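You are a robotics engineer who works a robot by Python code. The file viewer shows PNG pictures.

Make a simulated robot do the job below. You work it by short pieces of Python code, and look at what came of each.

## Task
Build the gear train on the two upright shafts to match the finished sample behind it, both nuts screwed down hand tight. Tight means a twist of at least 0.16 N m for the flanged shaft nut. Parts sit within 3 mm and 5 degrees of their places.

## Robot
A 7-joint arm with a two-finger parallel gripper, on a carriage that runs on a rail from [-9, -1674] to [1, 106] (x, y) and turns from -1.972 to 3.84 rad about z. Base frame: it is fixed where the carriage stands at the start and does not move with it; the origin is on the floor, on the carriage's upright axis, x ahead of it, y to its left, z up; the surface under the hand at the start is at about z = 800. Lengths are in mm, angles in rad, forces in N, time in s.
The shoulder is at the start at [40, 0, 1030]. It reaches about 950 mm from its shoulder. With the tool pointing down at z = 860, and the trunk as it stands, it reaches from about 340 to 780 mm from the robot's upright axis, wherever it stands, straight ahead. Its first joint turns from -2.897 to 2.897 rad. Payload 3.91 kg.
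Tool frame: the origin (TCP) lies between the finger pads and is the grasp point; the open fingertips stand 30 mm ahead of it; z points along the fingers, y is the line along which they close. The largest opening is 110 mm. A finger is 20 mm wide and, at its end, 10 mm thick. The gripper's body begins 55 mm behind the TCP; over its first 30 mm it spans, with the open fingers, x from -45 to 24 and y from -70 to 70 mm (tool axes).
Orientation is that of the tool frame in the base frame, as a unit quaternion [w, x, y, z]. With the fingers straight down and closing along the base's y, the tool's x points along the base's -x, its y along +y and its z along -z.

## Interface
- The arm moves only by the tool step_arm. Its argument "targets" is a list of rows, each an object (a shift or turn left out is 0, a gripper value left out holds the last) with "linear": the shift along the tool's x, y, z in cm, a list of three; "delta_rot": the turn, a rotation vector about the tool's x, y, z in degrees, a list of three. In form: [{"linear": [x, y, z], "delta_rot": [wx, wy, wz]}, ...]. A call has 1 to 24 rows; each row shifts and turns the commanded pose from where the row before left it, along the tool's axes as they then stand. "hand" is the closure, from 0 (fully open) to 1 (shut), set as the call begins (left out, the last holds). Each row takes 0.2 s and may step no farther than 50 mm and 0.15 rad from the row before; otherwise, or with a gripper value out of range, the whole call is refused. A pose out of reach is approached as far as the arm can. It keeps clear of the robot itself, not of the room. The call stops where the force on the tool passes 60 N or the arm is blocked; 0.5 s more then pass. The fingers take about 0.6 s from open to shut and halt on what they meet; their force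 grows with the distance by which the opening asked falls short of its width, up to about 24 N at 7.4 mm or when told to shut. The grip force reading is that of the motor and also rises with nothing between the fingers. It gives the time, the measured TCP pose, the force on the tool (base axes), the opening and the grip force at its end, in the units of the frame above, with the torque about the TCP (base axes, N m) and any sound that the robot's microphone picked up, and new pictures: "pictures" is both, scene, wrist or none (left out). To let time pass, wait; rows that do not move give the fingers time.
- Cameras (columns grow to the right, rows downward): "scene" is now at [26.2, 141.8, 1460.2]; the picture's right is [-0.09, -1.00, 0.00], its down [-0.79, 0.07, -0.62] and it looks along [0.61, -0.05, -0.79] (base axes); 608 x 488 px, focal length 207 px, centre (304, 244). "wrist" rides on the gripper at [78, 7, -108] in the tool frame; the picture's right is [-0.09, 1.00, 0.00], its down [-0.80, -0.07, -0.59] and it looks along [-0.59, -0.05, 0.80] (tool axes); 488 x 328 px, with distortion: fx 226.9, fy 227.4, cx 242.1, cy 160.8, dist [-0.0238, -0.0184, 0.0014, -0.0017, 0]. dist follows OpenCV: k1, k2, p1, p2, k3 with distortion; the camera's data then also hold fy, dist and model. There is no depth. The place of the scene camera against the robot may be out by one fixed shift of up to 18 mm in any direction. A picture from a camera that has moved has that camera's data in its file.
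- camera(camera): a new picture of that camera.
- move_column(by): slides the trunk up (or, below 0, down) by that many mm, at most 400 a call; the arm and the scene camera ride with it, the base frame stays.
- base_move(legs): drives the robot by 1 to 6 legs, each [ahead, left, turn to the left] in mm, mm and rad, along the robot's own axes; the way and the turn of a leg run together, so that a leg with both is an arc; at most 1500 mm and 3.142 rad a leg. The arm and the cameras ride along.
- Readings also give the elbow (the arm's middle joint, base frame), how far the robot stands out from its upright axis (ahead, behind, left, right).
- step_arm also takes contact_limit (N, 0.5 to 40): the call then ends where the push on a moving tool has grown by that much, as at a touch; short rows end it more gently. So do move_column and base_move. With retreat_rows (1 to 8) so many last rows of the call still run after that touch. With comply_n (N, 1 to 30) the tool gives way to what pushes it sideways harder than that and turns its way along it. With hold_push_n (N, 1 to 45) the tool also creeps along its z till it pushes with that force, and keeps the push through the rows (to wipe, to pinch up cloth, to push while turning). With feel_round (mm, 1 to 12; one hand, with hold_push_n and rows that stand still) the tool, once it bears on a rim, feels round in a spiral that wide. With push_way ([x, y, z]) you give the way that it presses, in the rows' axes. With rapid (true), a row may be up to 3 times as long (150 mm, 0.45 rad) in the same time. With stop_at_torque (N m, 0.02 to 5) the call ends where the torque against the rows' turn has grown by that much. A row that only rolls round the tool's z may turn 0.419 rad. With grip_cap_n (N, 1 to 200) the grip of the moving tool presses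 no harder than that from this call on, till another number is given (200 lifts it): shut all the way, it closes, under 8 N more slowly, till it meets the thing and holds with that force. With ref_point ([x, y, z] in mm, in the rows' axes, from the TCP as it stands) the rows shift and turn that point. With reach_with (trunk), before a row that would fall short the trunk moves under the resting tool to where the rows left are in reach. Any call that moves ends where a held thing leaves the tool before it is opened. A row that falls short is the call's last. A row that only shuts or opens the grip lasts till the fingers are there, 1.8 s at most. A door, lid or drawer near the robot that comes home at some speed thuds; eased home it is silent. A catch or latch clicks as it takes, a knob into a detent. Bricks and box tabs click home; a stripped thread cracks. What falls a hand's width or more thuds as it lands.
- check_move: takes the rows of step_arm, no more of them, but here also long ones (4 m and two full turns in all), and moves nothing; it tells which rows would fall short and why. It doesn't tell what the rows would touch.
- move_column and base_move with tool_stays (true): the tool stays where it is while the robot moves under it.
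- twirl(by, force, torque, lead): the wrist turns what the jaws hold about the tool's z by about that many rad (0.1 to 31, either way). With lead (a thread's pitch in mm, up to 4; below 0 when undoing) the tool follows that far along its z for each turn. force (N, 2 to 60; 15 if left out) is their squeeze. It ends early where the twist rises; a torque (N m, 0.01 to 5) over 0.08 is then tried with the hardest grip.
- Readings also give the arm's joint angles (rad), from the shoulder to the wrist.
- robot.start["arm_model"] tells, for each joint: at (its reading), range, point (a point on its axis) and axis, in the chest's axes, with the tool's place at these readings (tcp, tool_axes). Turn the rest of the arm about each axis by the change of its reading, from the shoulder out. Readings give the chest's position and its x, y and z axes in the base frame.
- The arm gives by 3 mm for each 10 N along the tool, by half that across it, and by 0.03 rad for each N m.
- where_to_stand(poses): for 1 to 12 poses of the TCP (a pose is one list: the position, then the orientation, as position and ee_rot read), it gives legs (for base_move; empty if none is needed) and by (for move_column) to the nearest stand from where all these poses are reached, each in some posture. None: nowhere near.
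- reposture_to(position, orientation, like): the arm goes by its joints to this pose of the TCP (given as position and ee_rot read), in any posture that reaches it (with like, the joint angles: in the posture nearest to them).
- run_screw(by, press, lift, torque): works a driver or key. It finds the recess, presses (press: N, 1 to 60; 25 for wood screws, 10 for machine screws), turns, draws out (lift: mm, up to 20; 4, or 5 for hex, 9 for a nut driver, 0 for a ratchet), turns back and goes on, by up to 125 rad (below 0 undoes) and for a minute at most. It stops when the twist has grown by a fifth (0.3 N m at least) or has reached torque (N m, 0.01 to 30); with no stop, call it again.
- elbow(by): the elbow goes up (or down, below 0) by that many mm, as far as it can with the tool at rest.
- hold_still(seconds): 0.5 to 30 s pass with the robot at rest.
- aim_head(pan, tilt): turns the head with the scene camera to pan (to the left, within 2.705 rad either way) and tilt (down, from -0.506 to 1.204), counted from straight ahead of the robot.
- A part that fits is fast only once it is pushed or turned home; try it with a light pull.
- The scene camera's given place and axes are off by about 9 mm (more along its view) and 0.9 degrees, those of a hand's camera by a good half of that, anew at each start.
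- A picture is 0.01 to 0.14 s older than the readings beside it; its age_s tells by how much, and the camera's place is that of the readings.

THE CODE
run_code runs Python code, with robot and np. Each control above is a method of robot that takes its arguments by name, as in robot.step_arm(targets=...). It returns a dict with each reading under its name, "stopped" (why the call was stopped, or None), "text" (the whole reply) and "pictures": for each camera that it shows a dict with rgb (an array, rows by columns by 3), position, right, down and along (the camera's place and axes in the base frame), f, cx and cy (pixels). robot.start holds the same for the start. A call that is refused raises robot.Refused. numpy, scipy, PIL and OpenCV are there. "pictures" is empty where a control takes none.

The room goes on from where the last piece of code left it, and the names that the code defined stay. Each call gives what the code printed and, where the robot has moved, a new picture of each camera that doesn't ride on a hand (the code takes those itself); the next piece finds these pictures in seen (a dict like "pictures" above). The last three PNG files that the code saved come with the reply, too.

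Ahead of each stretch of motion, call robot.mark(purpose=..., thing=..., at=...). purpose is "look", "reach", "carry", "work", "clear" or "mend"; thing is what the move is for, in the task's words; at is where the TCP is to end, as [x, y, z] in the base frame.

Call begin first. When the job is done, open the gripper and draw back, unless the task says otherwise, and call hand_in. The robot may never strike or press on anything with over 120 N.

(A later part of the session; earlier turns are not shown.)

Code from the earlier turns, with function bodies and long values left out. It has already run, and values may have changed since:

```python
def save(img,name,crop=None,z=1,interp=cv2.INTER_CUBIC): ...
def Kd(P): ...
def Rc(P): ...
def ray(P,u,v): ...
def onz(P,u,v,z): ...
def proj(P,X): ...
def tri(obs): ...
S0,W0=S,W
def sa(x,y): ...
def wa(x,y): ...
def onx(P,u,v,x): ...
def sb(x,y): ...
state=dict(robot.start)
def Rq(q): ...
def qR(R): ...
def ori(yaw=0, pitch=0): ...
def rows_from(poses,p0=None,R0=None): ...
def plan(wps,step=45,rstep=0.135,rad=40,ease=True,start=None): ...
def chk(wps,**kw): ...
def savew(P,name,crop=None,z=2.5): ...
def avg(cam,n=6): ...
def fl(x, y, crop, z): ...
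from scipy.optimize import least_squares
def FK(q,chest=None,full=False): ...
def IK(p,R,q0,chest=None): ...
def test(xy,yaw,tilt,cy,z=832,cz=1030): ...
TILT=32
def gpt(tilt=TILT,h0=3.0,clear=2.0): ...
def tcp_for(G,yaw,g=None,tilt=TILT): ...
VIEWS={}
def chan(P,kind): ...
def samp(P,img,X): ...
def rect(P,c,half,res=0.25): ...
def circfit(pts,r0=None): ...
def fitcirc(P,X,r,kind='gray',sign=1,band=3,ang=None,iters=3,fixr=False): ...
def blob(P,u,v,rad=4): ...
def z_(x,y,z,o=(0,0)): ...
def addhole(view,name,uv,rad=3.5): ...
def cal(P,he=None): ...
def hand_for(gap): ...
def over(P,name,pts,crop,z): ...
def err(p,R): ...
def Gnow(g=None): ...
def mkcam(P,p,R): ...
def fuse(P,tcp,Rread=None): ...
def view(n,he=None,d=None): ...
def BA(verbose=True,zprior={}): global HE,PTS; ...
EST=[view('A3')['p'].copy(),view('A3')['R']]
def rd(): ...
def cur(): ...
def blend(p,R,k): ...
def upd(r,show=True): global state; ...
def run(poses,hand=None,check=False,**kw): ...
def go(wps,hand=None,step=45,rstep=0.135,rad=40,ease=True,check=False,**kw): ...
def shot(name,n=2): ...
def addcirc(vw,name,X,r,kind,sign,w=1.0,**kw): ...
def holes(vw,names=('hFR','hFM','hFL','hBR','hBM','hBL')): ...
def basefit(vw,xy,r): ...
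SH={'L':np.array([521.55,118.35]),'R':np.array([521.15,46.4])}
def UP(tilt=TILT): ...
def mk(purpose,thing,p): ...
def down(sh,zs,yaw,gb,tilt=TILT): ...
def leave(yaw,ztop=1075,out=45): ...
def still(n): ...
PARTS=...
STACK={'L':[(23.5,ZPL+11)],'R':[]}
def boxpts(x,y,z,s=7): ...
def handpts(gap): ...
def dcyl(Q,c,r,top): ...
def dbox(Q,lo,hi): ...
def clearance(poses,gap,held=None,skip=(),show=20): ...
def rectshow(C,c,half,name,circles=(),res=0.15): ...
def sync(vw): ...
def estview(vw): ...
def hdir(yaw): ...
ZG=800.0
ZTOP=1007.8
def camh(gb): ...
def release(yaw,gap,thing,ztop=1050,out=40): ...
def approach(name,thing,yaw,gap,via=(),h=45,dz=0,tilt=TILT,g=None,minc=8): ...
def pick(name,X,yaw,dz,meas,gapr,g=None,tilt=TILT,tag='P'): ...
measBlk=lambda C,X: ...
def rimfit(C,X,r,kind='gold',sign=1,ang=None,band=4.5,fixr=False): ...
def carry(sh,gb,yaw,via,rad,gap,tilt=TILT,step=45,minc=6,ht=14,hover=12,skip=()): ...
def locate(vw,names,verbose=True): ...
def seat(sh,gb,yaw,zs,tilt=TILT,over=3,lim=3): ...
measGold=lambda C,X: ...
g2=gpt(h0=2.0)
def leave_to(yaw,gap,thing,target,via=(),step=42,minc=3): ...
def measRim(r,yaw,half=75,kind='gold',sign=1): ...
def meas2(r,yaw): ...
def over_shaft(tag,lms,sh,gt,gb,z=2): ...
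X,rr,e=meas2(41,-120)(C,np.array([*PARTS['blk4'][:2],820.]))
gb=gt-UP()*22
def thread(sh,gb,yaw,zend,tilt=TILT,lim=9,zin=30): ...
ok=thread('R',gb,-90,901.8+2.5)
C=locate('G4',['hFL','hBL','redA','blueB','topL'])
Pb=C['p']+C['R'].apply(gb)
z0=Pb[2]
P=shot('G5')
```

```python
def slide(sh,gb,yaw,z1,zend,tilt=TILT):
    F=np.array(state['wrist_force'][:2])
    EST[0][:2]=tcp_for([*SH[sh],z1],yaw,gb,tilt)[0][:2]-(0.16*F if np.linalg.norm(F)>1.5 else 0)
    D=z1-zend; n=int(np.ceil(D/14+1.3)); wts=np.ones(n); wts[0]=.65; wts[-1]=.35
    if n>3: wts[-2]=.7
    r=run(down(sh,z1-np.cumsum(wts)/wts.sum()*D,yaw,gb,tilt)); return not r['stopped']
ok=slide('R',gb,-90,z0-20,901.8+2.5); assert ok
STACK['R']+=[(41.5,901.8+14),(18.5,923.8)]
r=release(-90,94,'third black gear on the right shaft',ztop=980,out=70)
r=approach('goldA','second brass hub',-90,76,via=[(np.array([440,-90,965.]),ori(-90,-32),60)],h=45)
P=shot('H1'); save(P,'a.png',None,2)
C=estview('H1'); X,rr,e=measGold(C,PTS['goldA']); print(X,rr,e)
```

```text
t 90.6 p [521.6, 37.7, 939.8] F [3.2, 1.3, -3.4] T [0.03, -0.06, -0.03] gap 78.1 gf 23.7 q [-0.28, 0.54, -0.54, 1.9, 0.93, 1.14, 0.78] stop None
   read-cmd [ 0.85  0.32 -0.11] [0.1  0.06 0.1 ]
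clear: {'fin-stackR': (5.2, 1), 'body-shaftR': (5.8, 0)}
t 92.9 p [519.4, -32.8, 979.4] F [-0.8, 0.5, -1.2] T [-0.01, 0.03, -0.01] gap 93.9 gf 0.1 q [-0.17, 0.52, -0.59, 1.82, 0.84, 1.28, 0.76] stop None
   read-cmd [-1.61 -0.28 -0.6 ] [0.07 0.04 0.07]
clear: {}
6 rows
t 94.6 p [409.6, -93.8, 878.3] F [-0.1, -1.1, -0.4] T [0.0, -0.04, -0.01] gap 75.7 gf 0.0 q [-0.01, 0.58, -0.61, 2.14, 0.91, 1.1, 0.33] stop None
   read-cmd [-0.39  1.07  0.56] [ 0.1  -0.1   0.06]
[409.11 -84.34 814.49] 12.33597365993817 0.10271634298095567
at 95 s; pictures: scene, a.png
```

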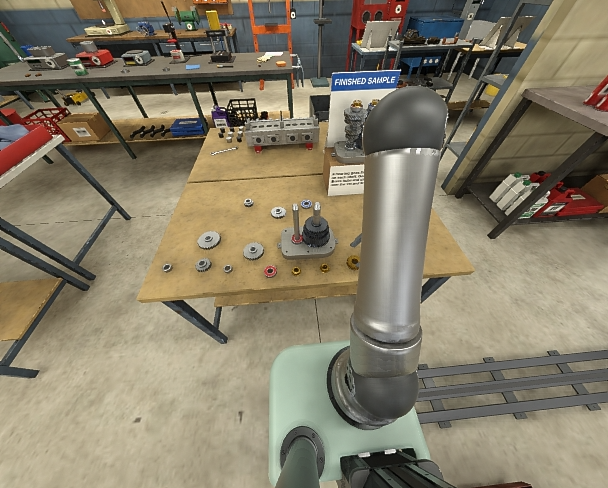

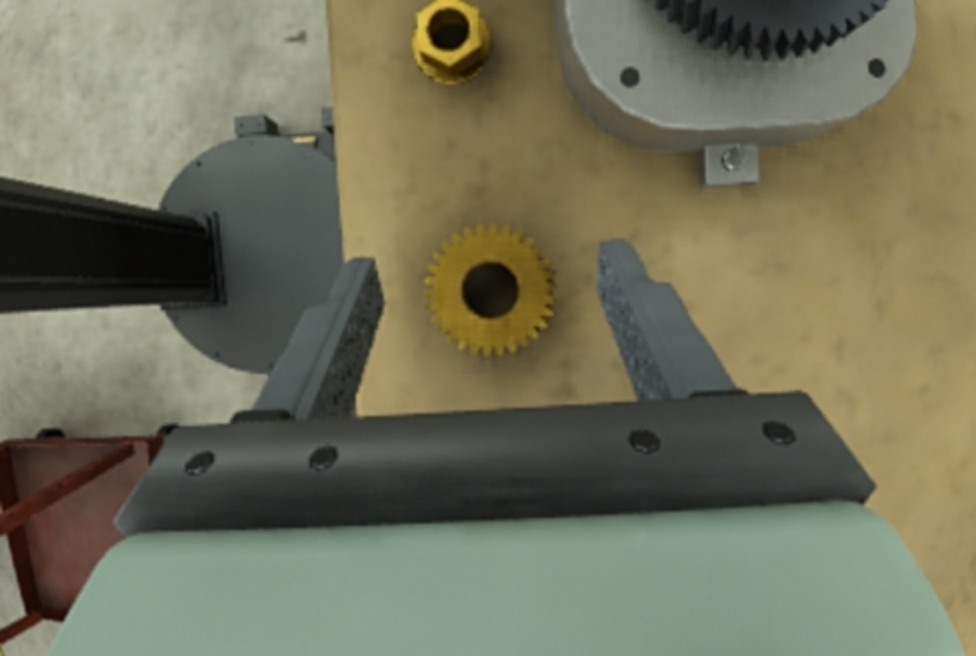

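```python
def measG2(C,X):
    a,ra,ea=measGold(C,X); b,rb,eb=rimfit(C,X,26.5,'gold',-1,band=3,ang=np.r_[25:155:.5,205:335:.5]); print('   bore',a,round(ra,1),'rim',b,round(rb,1)); return a,ra,ea
gt=pick('goldA',X,-90,0.3,measG2,(48,60),g2,tag='H2')
gt[1]=-0.1; gb=gt-UP()*17
mk('carry','brass hub over the third black gear',tcp_for([*SH['R'],926],-90,gb)[0])
r=carry('R',gb,-90,[(412,-82,890,-90,50),(480,-10,1038,-90,40)],28.5,57,ht=17,hover=10)
C=over_shaft('H3',['hFL','hBL','redA','blueB','topL'],'R',gt,gb)
def start_on(sh,gb,yaw,tag,lms,tilt=TILT,depth=11):
    z0=(cur()[0]+cur()[1].apply(gb))[2]; z1=ZTOP-depth
    r=run(down(sh,[z0-3]+list(np.linspace(z0-3,z1,5)[1:]),yaw,gb,tilt),contact_limit=8)
    shot(tag); C=locate(tag,lms); Pb=C['p']+C['R'].apply(gb)
    T,rr,e=fitcirc(C,[*SH[sh],ZTOP],7.07,'gray',-1,band=1.5); print('bottom',Pb,'tip',T,round(rr,2),round(e,2),'off',Pb[:2]-T[:2])
    save(VIEWS[tag],'b.png',(200,100,290,190),8)
    return r,C,Pb,T
r,C,Pb,T=start_on('R',gb,-90,'H4',['hFL','hBL','redA','blueB','topL'])
print('bore',fitcirc(C,Pb+[0,0,17],12.6,'gold',1,band=2))
```

```text
t 95.8 p [407.3, -93.6, 833.1] F [0.7, 0.4, -0.1] T [0.0, 0.01, -0.02] gap 75.7 gf 0.1 q [0.04, 0.68, -0.55, 2.14, 0.99, 1.04, 0.23] stop None
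   read-cmd [-1.81  0.16  0.06] [0.1  0.06 0.1 ]
   bore [409.66 -83.9  814.49] 12.4 rim [409.36 -83.98 814.49] 27.1
part [409.66 -83.9  814.49] 12.4 0.1 G [408.17 -84.56 800.11]
t 96.8 p [410.2, -93.2, 833.3] F [0.4, 1.0, 0.6] T [-0.05, -0.01, 0.04] gap 55.3 gf 23.9 q [0.04, 0.68, -0.55, 2.14, 0.99, 1.04, 0.24] stop None
   read-cmd [0.53 0.15 0.46] [ 0.04 -0.11  0.03]
   bore [409.62 -84.05 814.49] 12.5 rim [409.56 -84.06 814.49] 27.0
gripped [409.62 -84.05 814.49] 12.46 0.11 in tool [-1.99 -0.15 20.61]
clear: {'part-shaftR': (14.2, 7)}
9 rows
t 99.2 p [521.8, 36.2, 1052.4] F [-0.6, 0.3, -1.9] T [0.0, 0.0, 0.0] gap 55.3 gf 24.2 q [-0.31, 0.38, -0.58, 1.78, 0.77, 1.31, 1.01] stop None
   read-cmd [ 1.05 -1.27 -0.93] [-0.23  0.08  0.02]
locate [ 0.8  -1.29 -0.13 -0.09 -1.26 -2.07] {'hFL': [-0.1, 0.0], 'hBL': [0.1, -0.1], 'redA': [0.0, 0.0], 'blueB': [-0.0, 0.0], 'topL': [-0.0, 0.0]}
bottom [ 522.16   44.38 1017.19] off [ 1.51 -2.32] camh 169.74709786166457
t 100.7 p [519.5, 39.8, 1033.1] F [0.5, 0.2, -1.2] T [0.04, -0.04, 0.02] gap 55.3 gf 23.8 q [-0.31, 0.39, -0.57, 1.82, 0.79, 1.26, 0.98] stop None
   read-cmd [-1.25  2.33  0.77] [-0.23  0.08  0.02]
locate [-0.67  0.63 -0.24 -0.25 -1.94 -1.69] {'hFL': [0.0, -0.0], 'hBL': [0.1, -0.0], 'redA': [0.0, 0.0], 'blueB': [-0.1, 0.0], 'topL': [-0.1, -0.0]}
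bottom [519.19  48.27 996.96] tip [ 520.66   46.61 1007.8 ] 7.08 0.1 off [-1.47  1.66]
bore (array([ 519.24,   48.35, 1013.96]), np.float64(12.420423860316248), np.float64(0.09524299166001349))
at 101 s; pictures: scene, a.png, b.png
```

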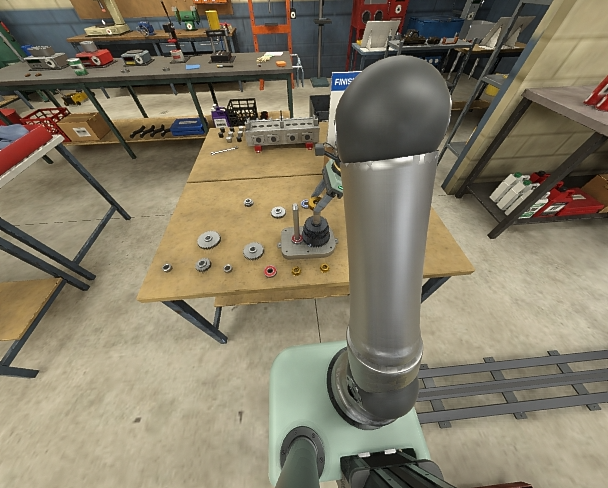

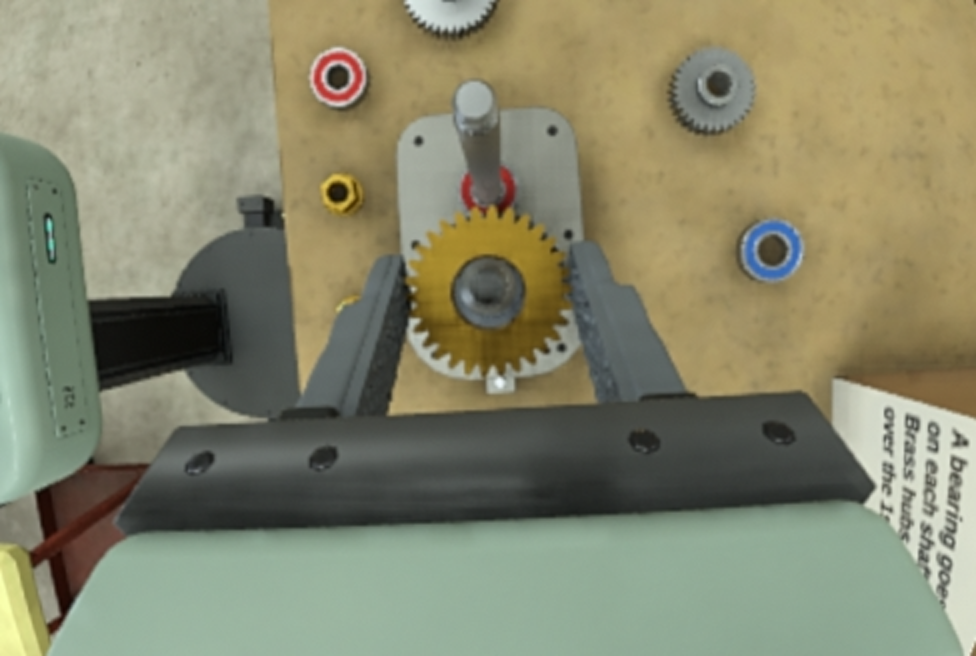

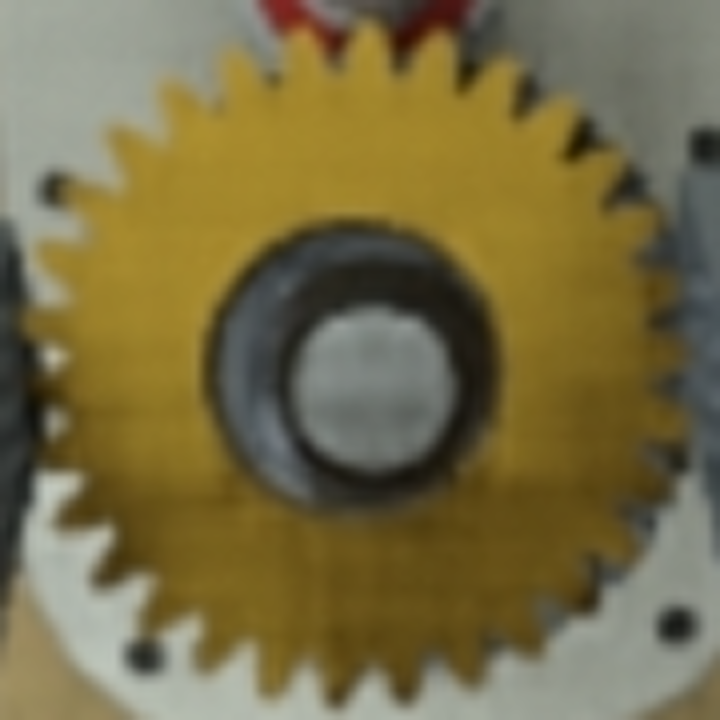

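```python
def shoulder(sh,gb,yaw,Pb,T,zend,tilt=TILT,lim=9):
    # the tip as seen is the truth: shift my estimate so that the bore lands on it
    EST[0][:2]+=SH[sh]-T[:2]
    z0=Pb[2]; z1=max(ZTOP-27,zend)
    n=int(np.ceil((z0-1-z1)/4)); zs=[z0-1]+list(np.linspace(z0-1,z1,n+1)[1:])
    r=run(down(sh,zs,yaw,gb,tilt),contact_limit=lim)
    if r['stopped'] or np.linalg.norm(r['wrist_force'][:2])>14: print('HALT'); return False
    return slide(sh,gb,yaw,z1,zend,tilt) if zend<z1-1 else True
ok=shoulder('R',gb,-90,Pb,T,923.8+2.5); assert ok
STACK['R']+=[(28.5,940.8)]
r=release(-90,90,'brass hub on the right shaft',ztop=995,out=70)
r=approach('blk2','fourth black gear',-90,90,via=[(np.array([455,-215,970.]),ori(-90,-32),70)],h=45)
P=shot('I1'); save(P,'a.png',None,2)
C=estview('I1'); X,rr,e=meas2(35,-90)(C,np.array([*PARTS['blk2'][:2],820.])); print(X,rr,e)
```

```text
t 102.0 p [520.6, 38.3, 1016.1] F [-0.8, 0.1, -1.9] T [-0.04, -0.01, -0.05] gap 55.3 gf 24.2 q [-0.3, 0.42, -0.56, 1.83, 0.81, 1.24, 0.95] stop None
   read-cmd [-0.15  0.83 -0.23] [-0.23  0.08  0.02]
t 103.5 p [520.1, 39.0, 962.4] F [0.0, -0.3, -2.2] T [-0.03, 0.02, -0.01] gap 55.3 gf 23.7 q [-0.29, 0.51, -0.55, 1.88, 0.89, 1.16, 0.83] stop None
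   read-cmd [-0.65  1.53  0.57] [-0.23  0.08  0.02]
clear: {}
t 105.3 p [522.0, -31.4, 993.7] F [-1.0, 0.7, -0.2] T [0.01, 0.0, 0.01] gap 90.1 gf 0.1 q [-0.17, 0.5, -0.59, 1.8, 0.82, 1.3, 0.8] stop None
   read-cmd [ 1.44  0.67 -1.3 ] [0.25 0.27 0.16]
clear: {}
8 rows
t 107.3 p [437.8, -265.2, 878.8] F [-0.3, 0.2, 0.2] T [0.01, 0.01, -0.01] gap 90.1 gf 0.0 q [0.3, 0.82, -0.63, 1.69, 0.8, 1.38, 0.27] stop None
   read-cmd [ 1.2  -0.28  1.06] [ 0.26  0.26 -0.01]
   bore [ 435.67 -254.4   820.  ] 12.4 rim [ 436.06 -254.6   820.  ] 34.9
[ 435.87 -254.5   820.  ] 34.90987594160178 0.44814373374374483
at 107 s; pictures: scene, a.png
```

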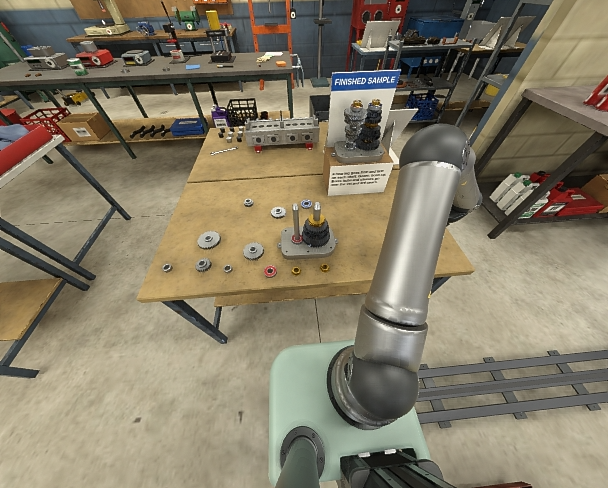

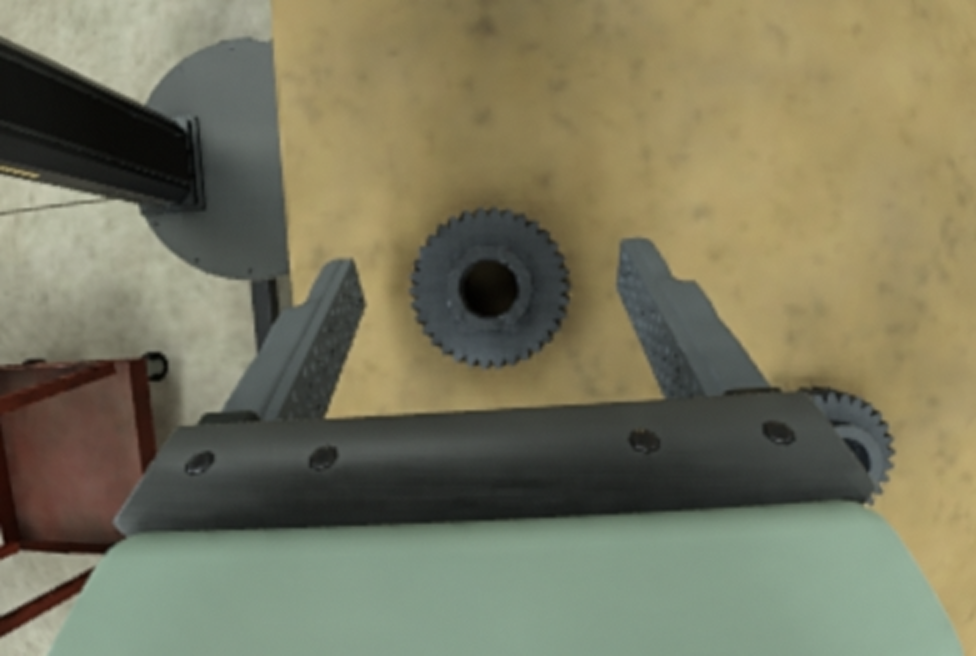

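```python
def over_shaft(tag,lms,sh,gt,gb,z=2):
    p0=cur()[0]
    P=shot(tag); save(P,'a.png',None,z)
    C=locate(tag,lms); Pb=C['p']+C['R'].apply(gb); print('bottom',Pb,'off',Pb[:2]-SH[sh],'camh',camh(gb))
    assert np.linalg.norm(Pb[:2]-SH[sh])<5
    EST[0][:2]-=0.4*(Pb[:2]-SH[sh])
    return C
LMR=['hFL','hBL','redA','blueB','topL']
gt=pick('blk2',X,-90,0.3,meas2(35,-90),(63,75),g2,tag='I2')
gt[1]=-0.1; gb=gt-UP()*22
mk('carry','fourth black gear onto the right shaft',tcp_for([*SH['R'],943],-90,gb)[0])
r=carry('R',gb,-90,[(439,-248,885,-90,50),(500,-30,1038,-90,40)],36,72,hover=10)
C=over_shaft('I3',LMR,'R',gt,gb)
r,C,Pb,T=start_on('R',gb,-90,'I4',LMR,depth=13)
print('bore',fitcirc(C,Pb+[0,0,22],12.8,'gray',1,band=1.5),'boss',fitcirc(C,Pb+[0,0,22],18.5,'gray',0,band=1.2))
```

```text
t 108.4 p [437.0, -264.6, 831.6] F [-0.5, -0.2, -0.9] T [0.01, 0.01, -0.02] gap 90.1 gf 0.1 q [0.33, 0.89, -0.59, 1.7, 0.84, 1.31, 0.22] stop None
   read-cmd [ 1.13 -0.68 -1.44] [0.18 0.33 0.01]
   bore [ 435.94 -254.66  820.  ] 12.6 rim [ 436.43 -255.01  820.  ] 35.0
part [ 436.18 -254.83  820.  ] 35.05 0.6 G [ 436.31 -254.79  799.47]
t 109.2 p [436.7, -264.6, 831.6] F [0.4, -0.2, 1.4] T [0.01, -0.07, -0.03] gap 66.2 gf 23.9 q [0.33, 0.89, -0.59, 1.7, 0.85, 1.31, 0.22] stop None
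  >> ['mean force: [0.08, 0.05, 0.28]']
   read-cmd [ 0.3  -0.33 -0.59] [ 0.07 -0.19  0.09]
   bore [ 435.81 -254.97  820.  ] 12.6 rim [ 436.27 -254.04  820.  ] 34.0
gripped [ 436.04 -254.51  820.  ] 34.0 0.6 in tool [ 2.02 -0.12 15.35]
clear: {'part-shaftR': (16.3, 9)}
11 rows
t 111.9 p [519.9, 39.0, 1052.0] F [-1.5, -0.2, -3.9] T [0.0, 0.0, 0.0] gap 66.2 gf 24.3 q [-0.33, 0.37, -0.6, 1.79, 0.78, 1.3, 1.01] stop None
   read-cmd [-0.85  2.15  0.25] [-0.05  0.1  -0.06]
locate [-0.16 -0.2  -0.28 -0.85 -0.44 -1.58] {'hFL': [0.1, 0.0], 'hBL': [-0.0, -0.1], 'redA': [-0.0, 0.0], 'blueB': [-0.0, 0.0], 'topL': [-0.0, -0.0]}
bottom [ 519.92   47.38 1017.34] off [-0.73  0.68] camh 168.17001227437265
t 113.4 p [520.0, 36.7, 1027.3] F [0.3, 0.3, -3.2] T [-0.03, 0.02, 0.0] gap 66.2 gf 24.1 q [-0.32, 0.4, -0.58, 1.82, 0.8, 1.26, 0.96] stop None
   read-cmd [-0.75 -0.15 -1.45] [-0.05  0.1  -0.06]
locate [ 0.09 -0.02 -0.16 -0.21 -1.61 -1.66] {'hFL': [0.0, 0.0], 'hBL': [0.1, 0.1], 'redA': [-0.0, -0.0], 'blueB': [-0.0, -0.0], 'topL': [-0.0, -0.0]}
bottom [519.95  46.56 993.98] tip [ 520.57   46.61 1007.8 ] 7.07 0.1 off [-0.62 -0.05]
bore (array([ 519.83,   46.31, 1015.98]), np.float64(12.822274265432947), np.float64(0.19208708370936378)) boss (array([ 520.11,   45.6 , 1015.98]), np.float64(17.95640855417942), np.float64(0.17639781577032565))
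at 113 s; pictures: scene, a.png, b.png
```

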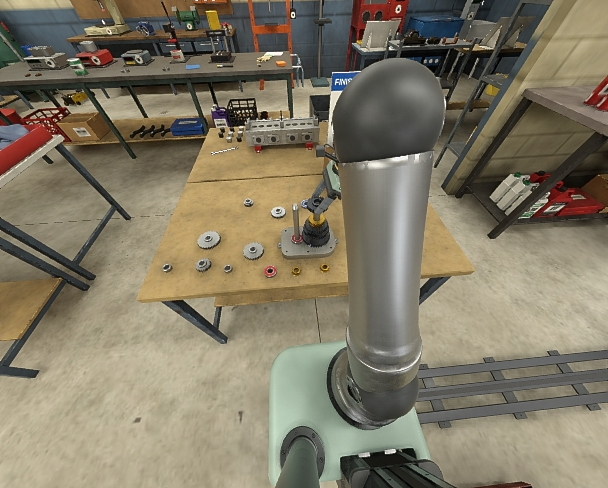

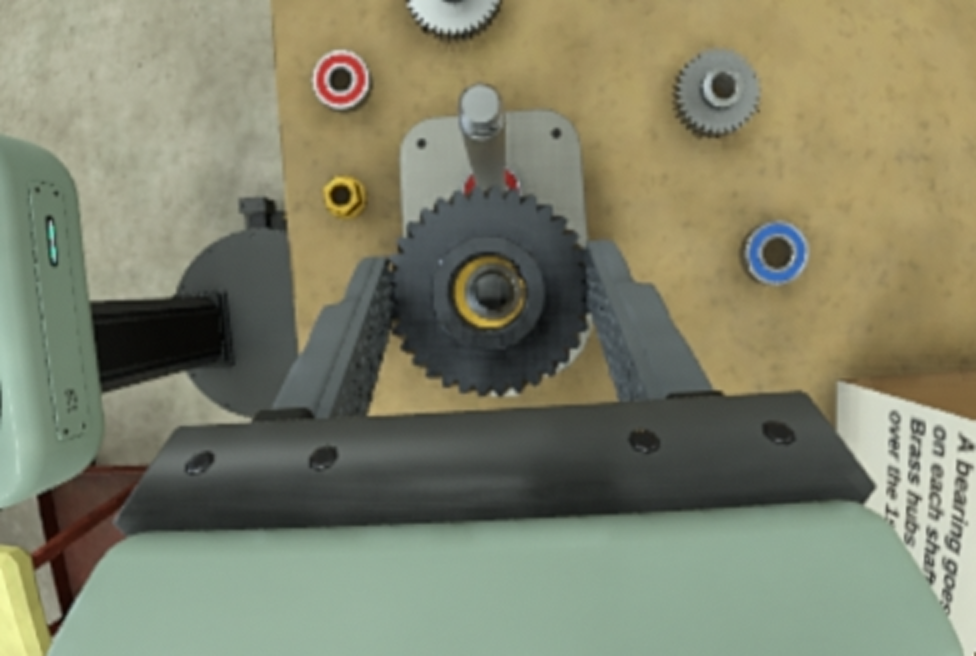

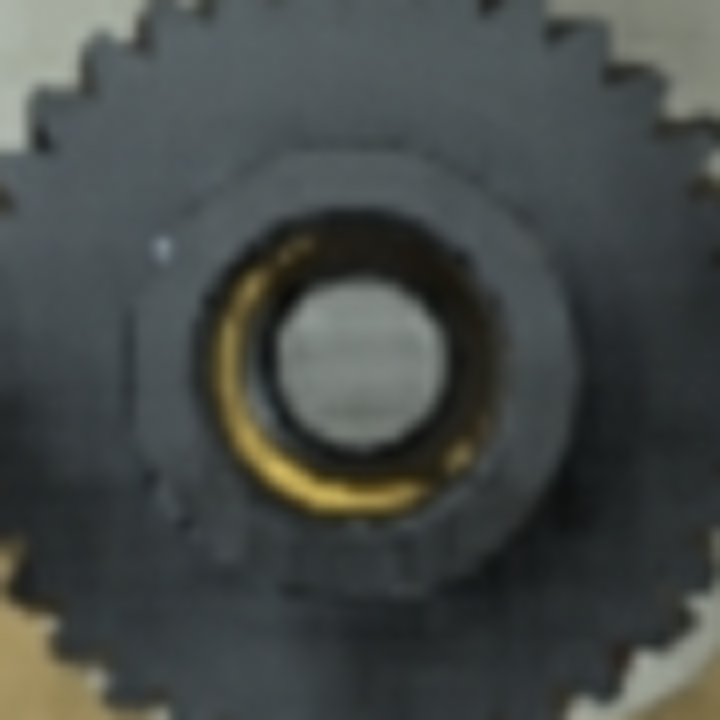

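```python
def regb(C,Xtop,h,tilt=TILT): 
    gb=C['R'].inv().apply(Xtop-C['p'])-UP(tilt)*h; return gb,C['p']+C['R'].apply(gb)
gb,Pb=regb(C,np.array([519.85,46.3,1015.98]),22)
ok=shoulder('R',gb,-90,Pb,T,940.8+2.5); assert ok
STACK['R']+=[(35.5,940.8+14),(18.5,962.8)]
r=release(-90,82,'fourth black gear on the right shaft',ztop=1010,out=70)
r=approach('blk5','smallest black gear',-115,82,via=[(np.array([570,-290,975.]),ori(-110,-32),80)],h=45)
P=shot('J1'); save(P,'a.png',None,2)
C=estview('J1'); X,rr,e=meas2(30,-115)(C,np.array([*PARTS['blk5'][:2],820.])); print(X,rr,e)
```

```text
t 114.7 p [521.6, 39.3, 1014.9] F [-0.3, -0.8, -3.3] T [0.0, 0.01, 0.02] gap 66.2 gf 23.9 q [-0.31, 0.43, -0.57, 1.83, 0.82, 1.25, 0.94] stop None
   read-cmd [0.77 2.17 0.15] [-0.15  0.02  0.51]
t 115.8 p [520.6, 38.0, 978.2] F [-2.6, 1.5, -2.2] T [-0.01, 0.04, 0.02] gap 66.2 gf 24.1 q [-0.29, 0.48, -0.55, 1.87, 0.86, 1.19, 0.87] stop None
   read-cmd [-0.23  0.87  0.95] [0.1  0.21 0.14]
clear: {'fin-stackR': (5.4, 0)}
t 117.6 p [520.9, -30.4, 1010.8] F [-0.4, -0.4, -0.2] T [0.0, 0.04, -0.01] gap 82.6 gf 0.1 q [-0.17, 0.47, -0.59, 1.78, 0.79, 1.33, 0.83] stop None
   read-cmd [0.14 2.21 0.8 ] [0.07 0.15 0.1 ]
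clear: {}
10 rows
t 120.1 p [582.6, -349.6, 879.1] F [-0.3, 0.2, -0.7] T [0.02, -0.02, 0.03] gap 82.6 gf 0.1 q [0.44, 1.08, -0.6, 1.1, 1.04, 1.47, 0.84] stop None
   read-cmd [2.1  0.84 1.36] [-0.16 -0.07  0.16]
   bore [ 584.   -340.75  820.  ] 12.7 rim [ 584.31 -340.74  820.  ] 29.9
[ 584.16 -340.75  820.  ] 29.90283199290226 0.4471964579649921
at 120 s; pictures: scene, a.png
```

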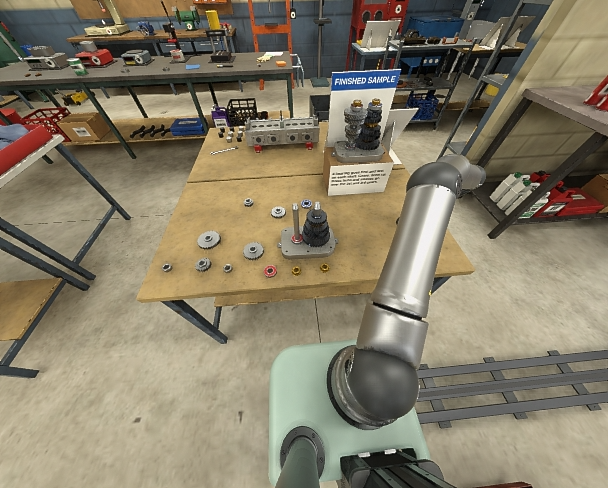

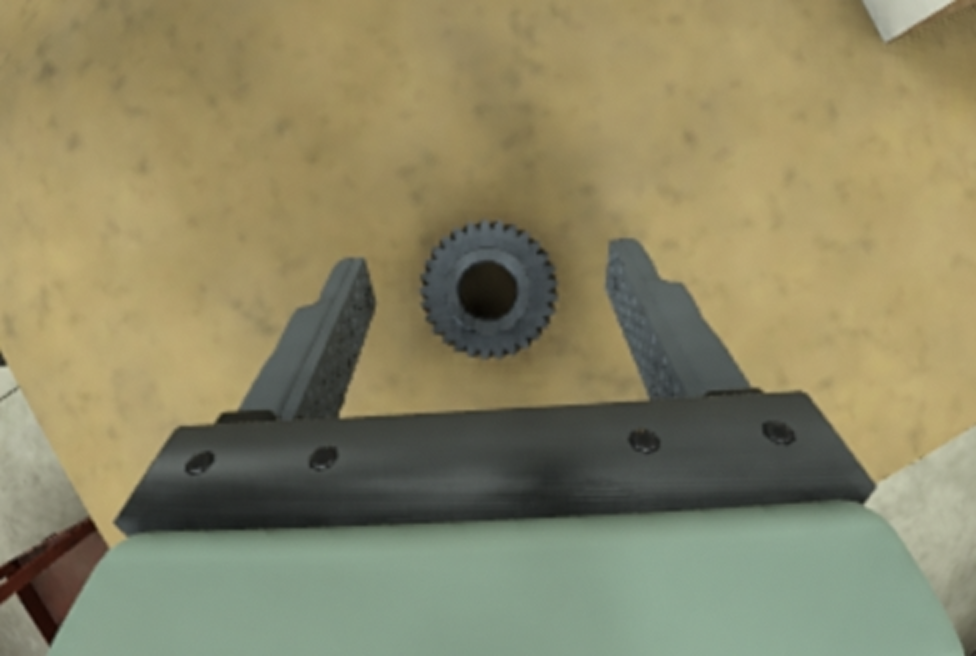

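```python
gt=pick('blk5',X,-115,0.5,meas2(30,-115),(53,65),g2,tag='J2')
gt[1]=-0.1; gb=gt-UP()*22
mk('carry','smallest black gear onto the right shaft',tcp_for([*SH['R'],965],-90,gb)[0])
r=carry('R',gb,-90,[(581,-333,885,-113,50),(533,-35,1038,-95,40)],31,62,hover=10)
C=over_shaft('J3',LMR,'R',gt,gb)
r,C,Pb,T=start_on('R',gb,-90,'J4',LMR,depth=13)
B=fitcirc(C,Pb+[0,0,22],12.8,'gray',1,band=1.5); print('bore',B,'boss',fitcirc(C,Pb+[0,0,22],18.5,'gray',0,band=1.2))
```

```text
t 121.4 p [580.5, -349.1, 833.5] F [-0.5, 0.1, 0.5] T [0.06, 0.0, 0.01] gap 82.6 gf 0.1 q [0.44, 1.14, -0.6, 1.12, 1.08, 1.42, 0.79] stop None
   read-cmd [0.32 0.18 0.26] [-0.16 -0.07  0.16]
   bore [ 585.18 -341.29  820.  ] 12.9 rim [ 585.28 -341.41  820.  ] 30.1
part [ 585.23 -341.35  820.  ] 30.13 0.6 G [ 584.32 -340.85  800.47]
t 122.4 p [581.2, -349.7, 832.7] F [0.5, 0.3, 0.2] T [0.04, 0.02, 0.02] gap 56.3 gf 24.4 q [0.44, 1.15, -0.6, 1.11, 1.08, 1.42, 0.8] stop None
   read-cmd [-0.04  0.15 -0.52] [0.02 0.04 0.08]
   bore [ 585.2  -341.35  820.  ] 12.9 rim [ 585.87 -340.44  820.  ] 29.0
gripped [ 585.53 -340.9   820.  ] 29.0 0.6 in tool [ 1.72 -0.03 16.14]
clear: {'part-shaftR': (14.1, 11)}
13 rows
t 125.5 p [521.2, 36.0, 1053.5] F [0.5, -0.6, -2.2] T [0.0, 0.0, 0.0] gap 56.3 gf 23.5 q [-0.32, 0.37, -0.58, 1.78, 0.77, 1.31, 1.01] stop None
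   read-cmd [ 0.45 -0.69  0.93] [-0.15  0.   -0.  ]
locate [ 0.39 -0.04 -0.43 -0.88 -0.33 -0.64] {'hFL': [0.1, -0.1], 'hBL': [0.0, 0.0], 'redA': [-0.0, 0.1], 'blueB': [-0.0, 0.0], 'topL': [-0.0, -0.0]}
bottom [ 521.18   46.   1017.88] off [ 0.53 -0.7 ] camh 168.99259840692386
t 127.0 p [520.5, 36.8, 1029.5] F [-0.6, 0.7, -2.4] T [-0.02, 0.05, -0.02] gap 56.3 gf 23.7 q [-0.3, 0.4, -0.56, 1.81, 0.8, 1.27, 0.96] stop None
   read-cmd [-0.25  0.11 -0.07] [0.28 0.08 0.02]
locate [ 0.34 -0.67  0.22  2.37 -2.45 -1.81] {'hFL': [0.0, -0.1], 'hBL': [0.2, 0.0], 'redA': [-0.1, -0.0], 'blueB': [-0.0, -0.0], 'topL': [-0.0, 0.0]}
bottom [521.    45.8  994.97] tip [ 520.5    46.68 1007.8 ] 7.02 0.09 off [ 0.5  -0.88]
bore (array([ 520.75,   45.37, 1016.97]), np.float64(12.86751882251884), np.float64(0.10473574604066727)) boss (array([ 520.99,   44.7 , 1016.97]), np.float64(18.027835879545695), np.float64(0.15464920714982533))
at 127 s; pictures: scene, a.png, b.png
```

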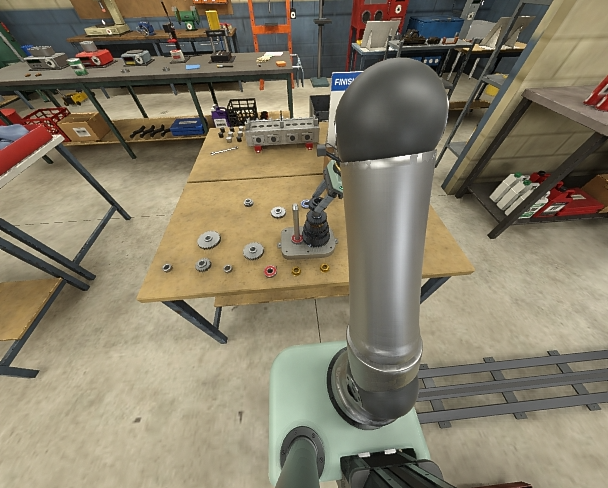

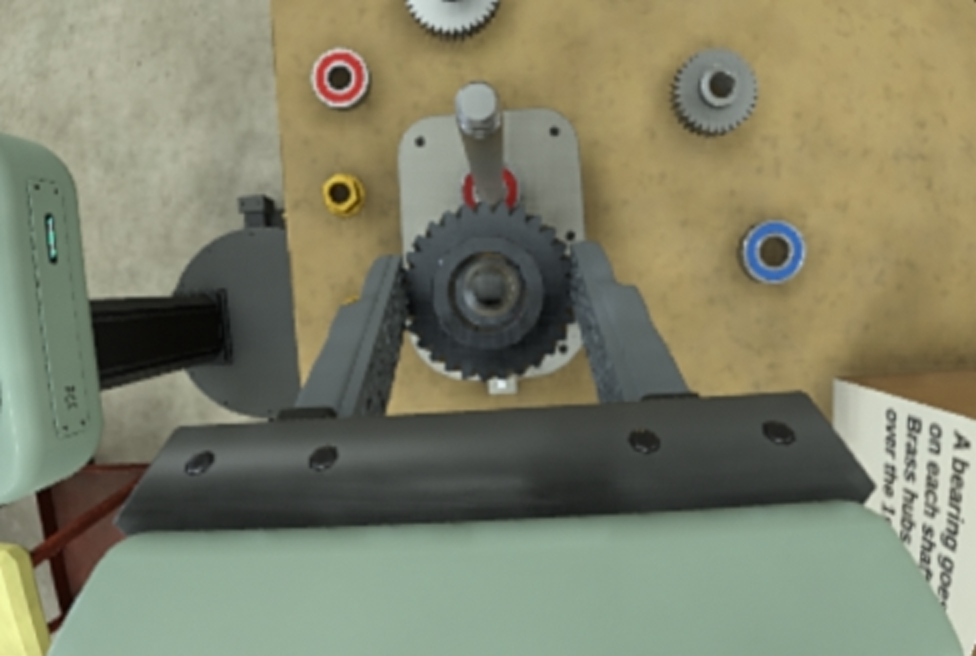

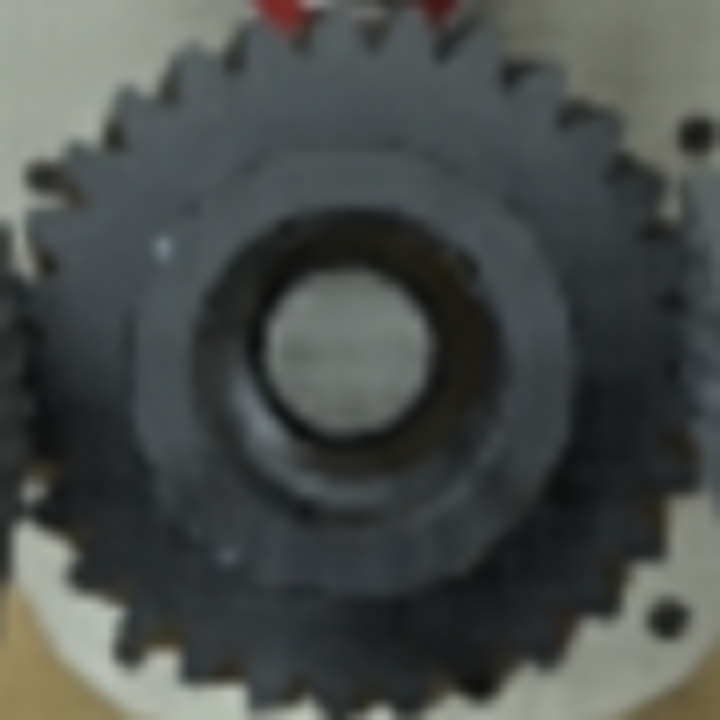

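```python
gb,Pb=regb(C,np.array([520.8,45.4,1016.97]),22)
ok=shoulder('R',gb,-90,Pb,T,962.8+2.5); assert ok
STACK['R']+=[(30.5,962.8+14),(18.5,984.8)]
# scene camera pose from the parts already measured by the hand camera (start picture)
kn={'redA':((561,403),PTS['redA']),'goldA':((899,365),PTS['goldA']),'goldB':((868,288),PTS['goldB']),'blueA':((980,240),PTS['blueA']),'blueB':((706,133),PTS['blueB']),
'blk1':((1178,295),[457.3,-367.9,820]),'blk2':((1072,321),[436.3,-254.6,820]),'blk3':((970,134),PTS['blk3']),'blk4':((843,132),PTS['blk4']),'sil1':((491,316),PTS['sil1']),'blk5':((1099,202),[584.9,-341,820]),
'hFL':((627,326),PTS['hFL']),'hFM':((712,326),PTS['hFM']),'hFR':((803,310),PTS['hFR']),'hBL':((623,243),PTS['hBL']),'hBM':((701,232),PTS['hBM']),'hBR':((788,233),PTS['hBR']),'topL':((660,137),PTS['topL']),'topR':((749,133),PTS['topR'])}
uv=np.array([sa(*v[0]) for v in kn.values()]); Xs=np.array([v[1] for v in kn.values()],float)
s=least_squares(lambda x: np.r_[(proj(cal(S0,x*[1,1,1,.001,.001,.001]),Xs)-uv).ravel(),x[:3]/12*.3,x[3:]/15*.3],np.zeros(6),loss='soft_l1',f_scale=.4)
SE=s.x*[1,1,1,.001,.001,.001]; print(s.x,np.abs(s.fun[:-6]).mean()); SC=cal(S0,SE)
for n,xy,z in (('pin',(882,97),820),('white',(1153,184),820),('silbig',(520,431),820),('silsm',(466,659),820),('sil1',(924,531),820),('spc',(699,702),814.5),('spc2',(147,694),814.5),('nutA',(1319,719),816)):
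    X=onz(SC,*z_(*xy,9,(150,190)),z); print(n,X); PARTS[n][:2]=X[:2]
Cv=view('J3'); print('white by wrist',fitcirc(Cv,[*PARTS['white'][:2],820],10.4,'gray',1,band=3))
for y in (150,160,170,180): print(y,test(PARTS['pin'][:2]+0.0*np.zeros(2),y,32,0.5,z=833),test(PARTS['pin'][:2],y,32,0.5,z=900))
```

```text
t 128.4 p [520.1, 38.2, 1016.0] F [0.3, -0.4, -2.1] T [-0.01, 0.0, -0.02] gap 56.3 gf 24.5 q [-0.3, 0.42, -0.56, 1.83, 0.81, 1.24, 0.95] stop None
   read-cmd [-0.81  1.23  0.43] [-0.23  0.08  0.02]
t 129.3 p [521.4, 38.4, 1000.9] F [-0.6, 0.1, -3.2] T [0.0, -0.02, -0.02] gap 56.3 gf 24.2 q [-0.32, 0.45, -0.58, 1.85, 0.84, 1.22, 0.91] stop None
   read-cmd [0.49 1.43 0.83] [-0.33  0.13  0.12]
[12.83 13.18 -4.76 -4.03 -6.94 14.77] 0.12093086743834947
pin [787.56 330.77 820.  ]
white [706.33 191.64 820.  ]
silbig [577.07 476.05 820.  ]
silsm [456.02 474.95 820.  ]
sil1 [501.84 292.58 820.  ]
spc [429.03 379.49 814.5 ]
spc2 [456.16 604.34 814.5 ]
nutA [394.48 131.52 816.  ]
white by wrist (array([706.92, 191.63, 820.  ]), np.float64(9.95621762577987), np.float64(0.29861819531111156))
150 (array([-0.54,  1.5 , -0.05,  0.2 , -0.47,  1.16, -1.95]), np.float64(10.9)) (array([-0.54,  1.41, -0.05,  0.2 , -0.46,  1.24, -2.  ]), np.float64(11.6))
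160 (array([-0.53,  1.42, -0.05,  0.37, -0.44,  1.02, -2.09]), np.float64(0.0)) (array([-0.53,  1.35, -0.04,  0.34, -0.42,  1.12, -2.15]), np.float64(0.1))
170 (array([-0.52,  1.3 , -0.05,  0.62, -0.41,  0.82, -2.24]), np.float64(0.0)) (array([-0.51,  1.22, -0.04,  0.6 , -0.38,  0.91, -2.29]), np.float64(0.0))
180 (array([-0.5 ,  1.25, -0.05,  0.73, -0.33,  0.69, -2.44]), np.float64(0.0)) (array([-0.49,  1.16, -0.04,  0.72, -0.31,  0.78, -2.49]), np.float64(0.0))
at 129 s; pictures: scene
```

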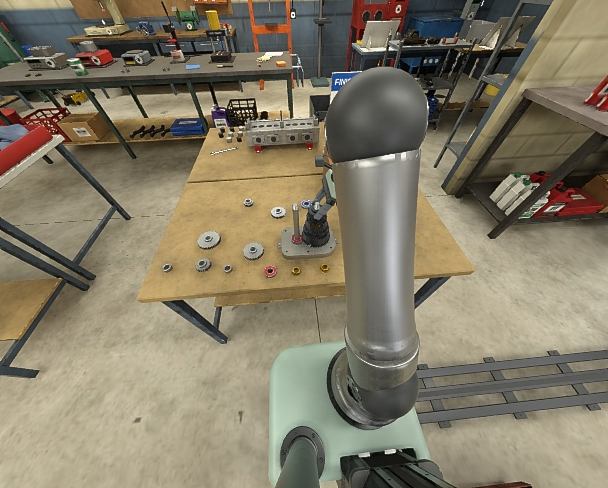

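```python
p,R=cur()
w=[(p+[0,0,14],R,8),(p+[2,-14,70],ori(-85,-30),30),(np.array([548,70,1095.]),ori(-15,-14))]
poses=still(2)+plan(w,rstep=0.145); b=clearance(poses,74); print(len(poses))
mk('clear','smallest black gear on the right shaft',w[-1][0])
assert min(v[0] for v in b.values())>4
r=run(poses,hand=hand_for(74),check=True)
P=shot('K0'); save(P,'b.png',None,2)
pre=tcp_for([*PARTS['pin'][:2],ZG+50],172)
poses=plan([(np.array([630,230,1050.]),ori(60,-20),90),(np.array([720,305,960.]),ori(130,-30),70),pre],rstep=0.148); b=clearance(poses,74); print(len(poses))
print(robot.check_move(targets=rows_from(poses)[:24])['text'])
```

```text
clear: {'fin-stackR': (6.1, 0)}
14
t 132.8 p [548.8, 70.3, 1096.1] F [-0.2, 0.6, -0.5] T [-0.02, -0.02, -0.02] gap 74.1 gf 0.0 q [-0.39, 0.49, -0.43, 1.38, 0.26, 1.56, 0.21] stop None
   read-cmd [0.8 0.3 1.1] [0.15 0.12 0.05]
clear: {}
24
every row is in reach
at 133 s; pictures: scene, b.png
```

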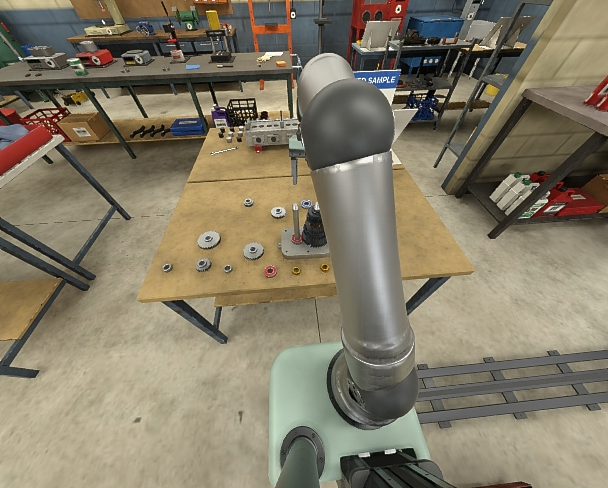

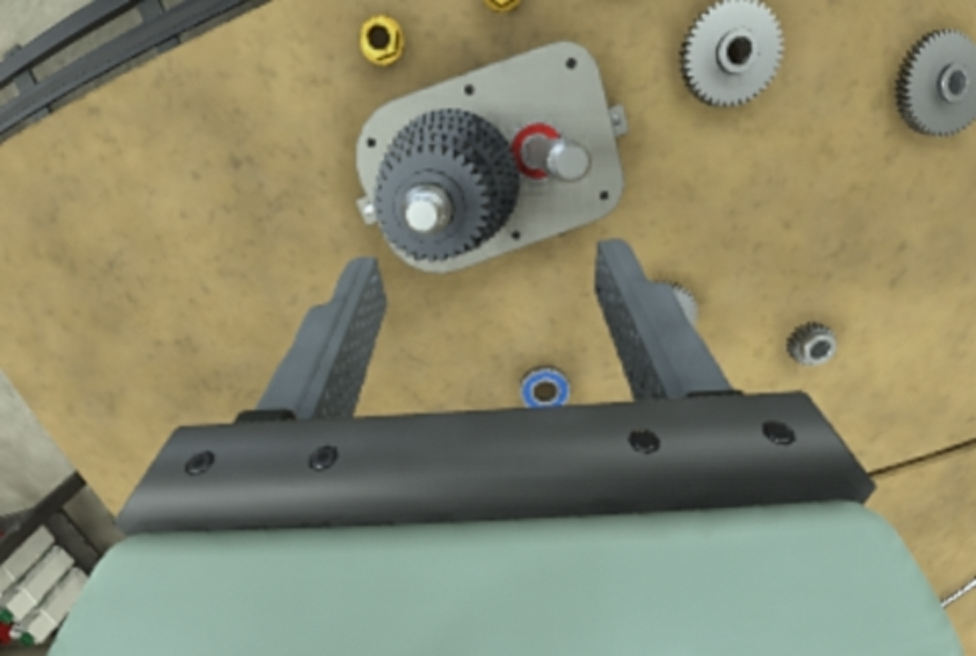

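```python
mk('reach','small silver pinion',tcp_for([*PARTS['pin'][:2],ZG],172)[0])
r=run(poses,hand=hand_for(60))
P=shot('K1'); save(P,'a.png',None,2); save(P,'b.png',(200,100,290,190),8)
C=estview('K1')
measSil=lambda C,X: fitcirc(C,X,10.3,'B',1,band=2.5)
X,rr,e=measSil(C,[*PARTS['pin'][:2],820.]); print(X,rr,e, measRim(20,172,170,'gold',1)(C,X))
```

```text
t 138.0 p [775.8, 332.4, 881.4] F [1.0, 0.0, -0.8] T [0.01, 0.02, 0.0] gap 60.0 gf 0.0 q [-0.48, 1.19, 0.06, 0.72, -0.51, 0.84, -2.24] stop None
   read-cmd [-1.44  0.18 -1.34] [-0.06  0.37 -0.02]
[787.7  331.75 820.  ] 10.105144102597249 0.1300886231306455 (array([787.46, 331.55, 820.  ]), np.float64(21.304527661827983), np.float64(0.3007000429940945))
at 138 s; pictures: scene, a.png, b.png
```

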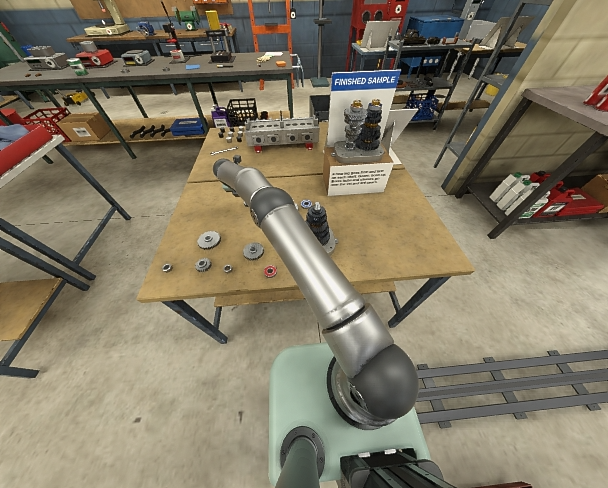

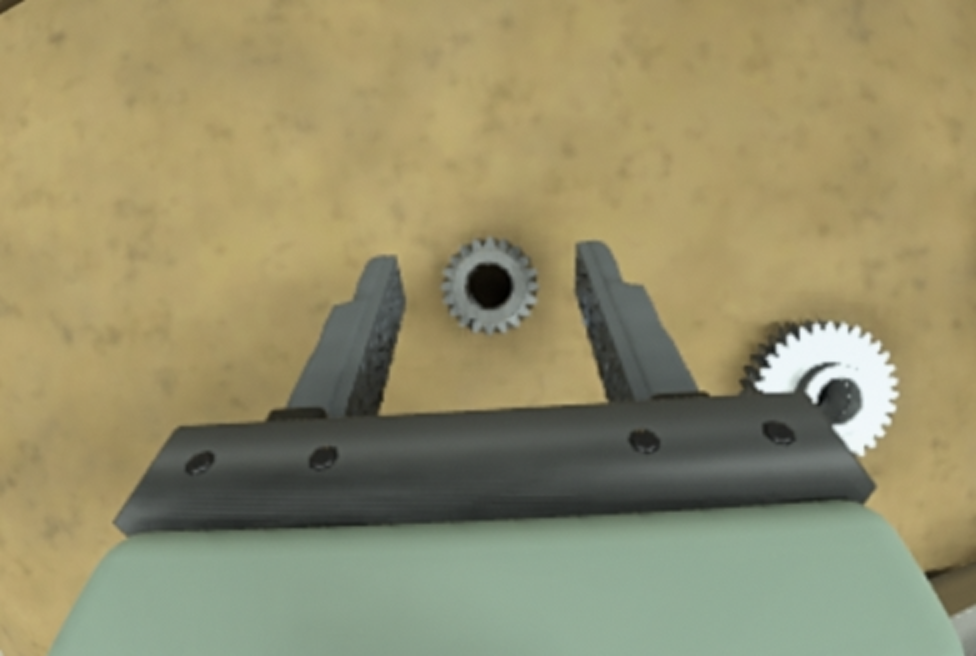

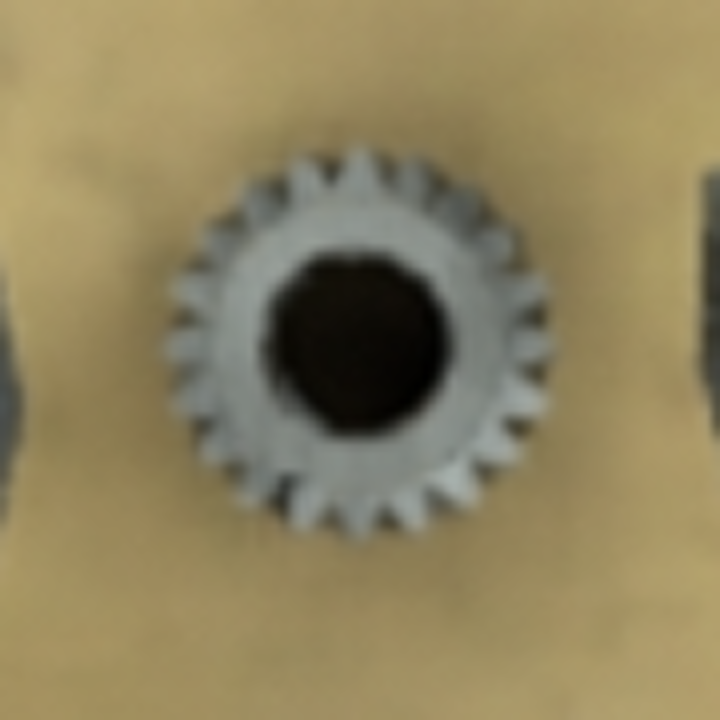

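```python
gt=pick('pin',X,172,14.3,measSil,(26,35),g2,tag='K2')
gt[1]=-0.1; gb=gt-UP()*22
mk('carry','silver pinion onto the left shaft',tcp_for([*SH['L'],843],90,gb)[0])
r=carry('L',gb,90,[(770,322,880,168,50),(590,190,1040,112,60)],22,32,hover=10)
LML=['hFR','hBR','blueB','topR']
P=shot('K3'); save(P,'a.png',None,2.5)
```

```text
t 139.1 p [778.5, 333.9, 848.6] F [1.0, -0.4, 0.5] T [0.03, -0.01, -0.01] gap 60.0 gf 0.1 q [-0.49, 1.24, 0.05, 0.71, -0.52, 0.79, -2.21] stop None
   read-cmd [0.12 0.84 1.56] [ 0.02 -0.    0.01]
part [788.   331.65 820.  ] 10.24 0.18 G [787.52 332.36 815.15]
t 140.1 p [779.5, 332.5, 849.8] F [0.7, -0.7, 0.5] T [0.01, -0.04, -0.01] gap 31.4 gf 24.5 q [-0.49, 1.24, 0.05, 0.71, -0.52, 0.79, -2.21] stop None
   read-cmd [ 0.85 -0.45  1.91] [ 0.01 -0.07  0.02]
gripped [788.13 331.51 820.  ] 10.21 0.11 in tool [-7.29 -0.38 29.28]
clear: {'part-shaftL': (12.6, 12)}
14 rows
t 143.4 p [519.3, 128.7, 1066.3] F [0.5, 0.4, -1.0] T [0.03, 0.0, 0.0] gap 31.4 gf 23.6 q [-0.74, 0.45, -0.38, 1.58, -0.36, 1.37, -1.08] stop None
   read-cmd [-1.75  1.06 -2.19] [-0.1   0.06 -0.1 ]
at 143 s; pictures: scene, a.png
```

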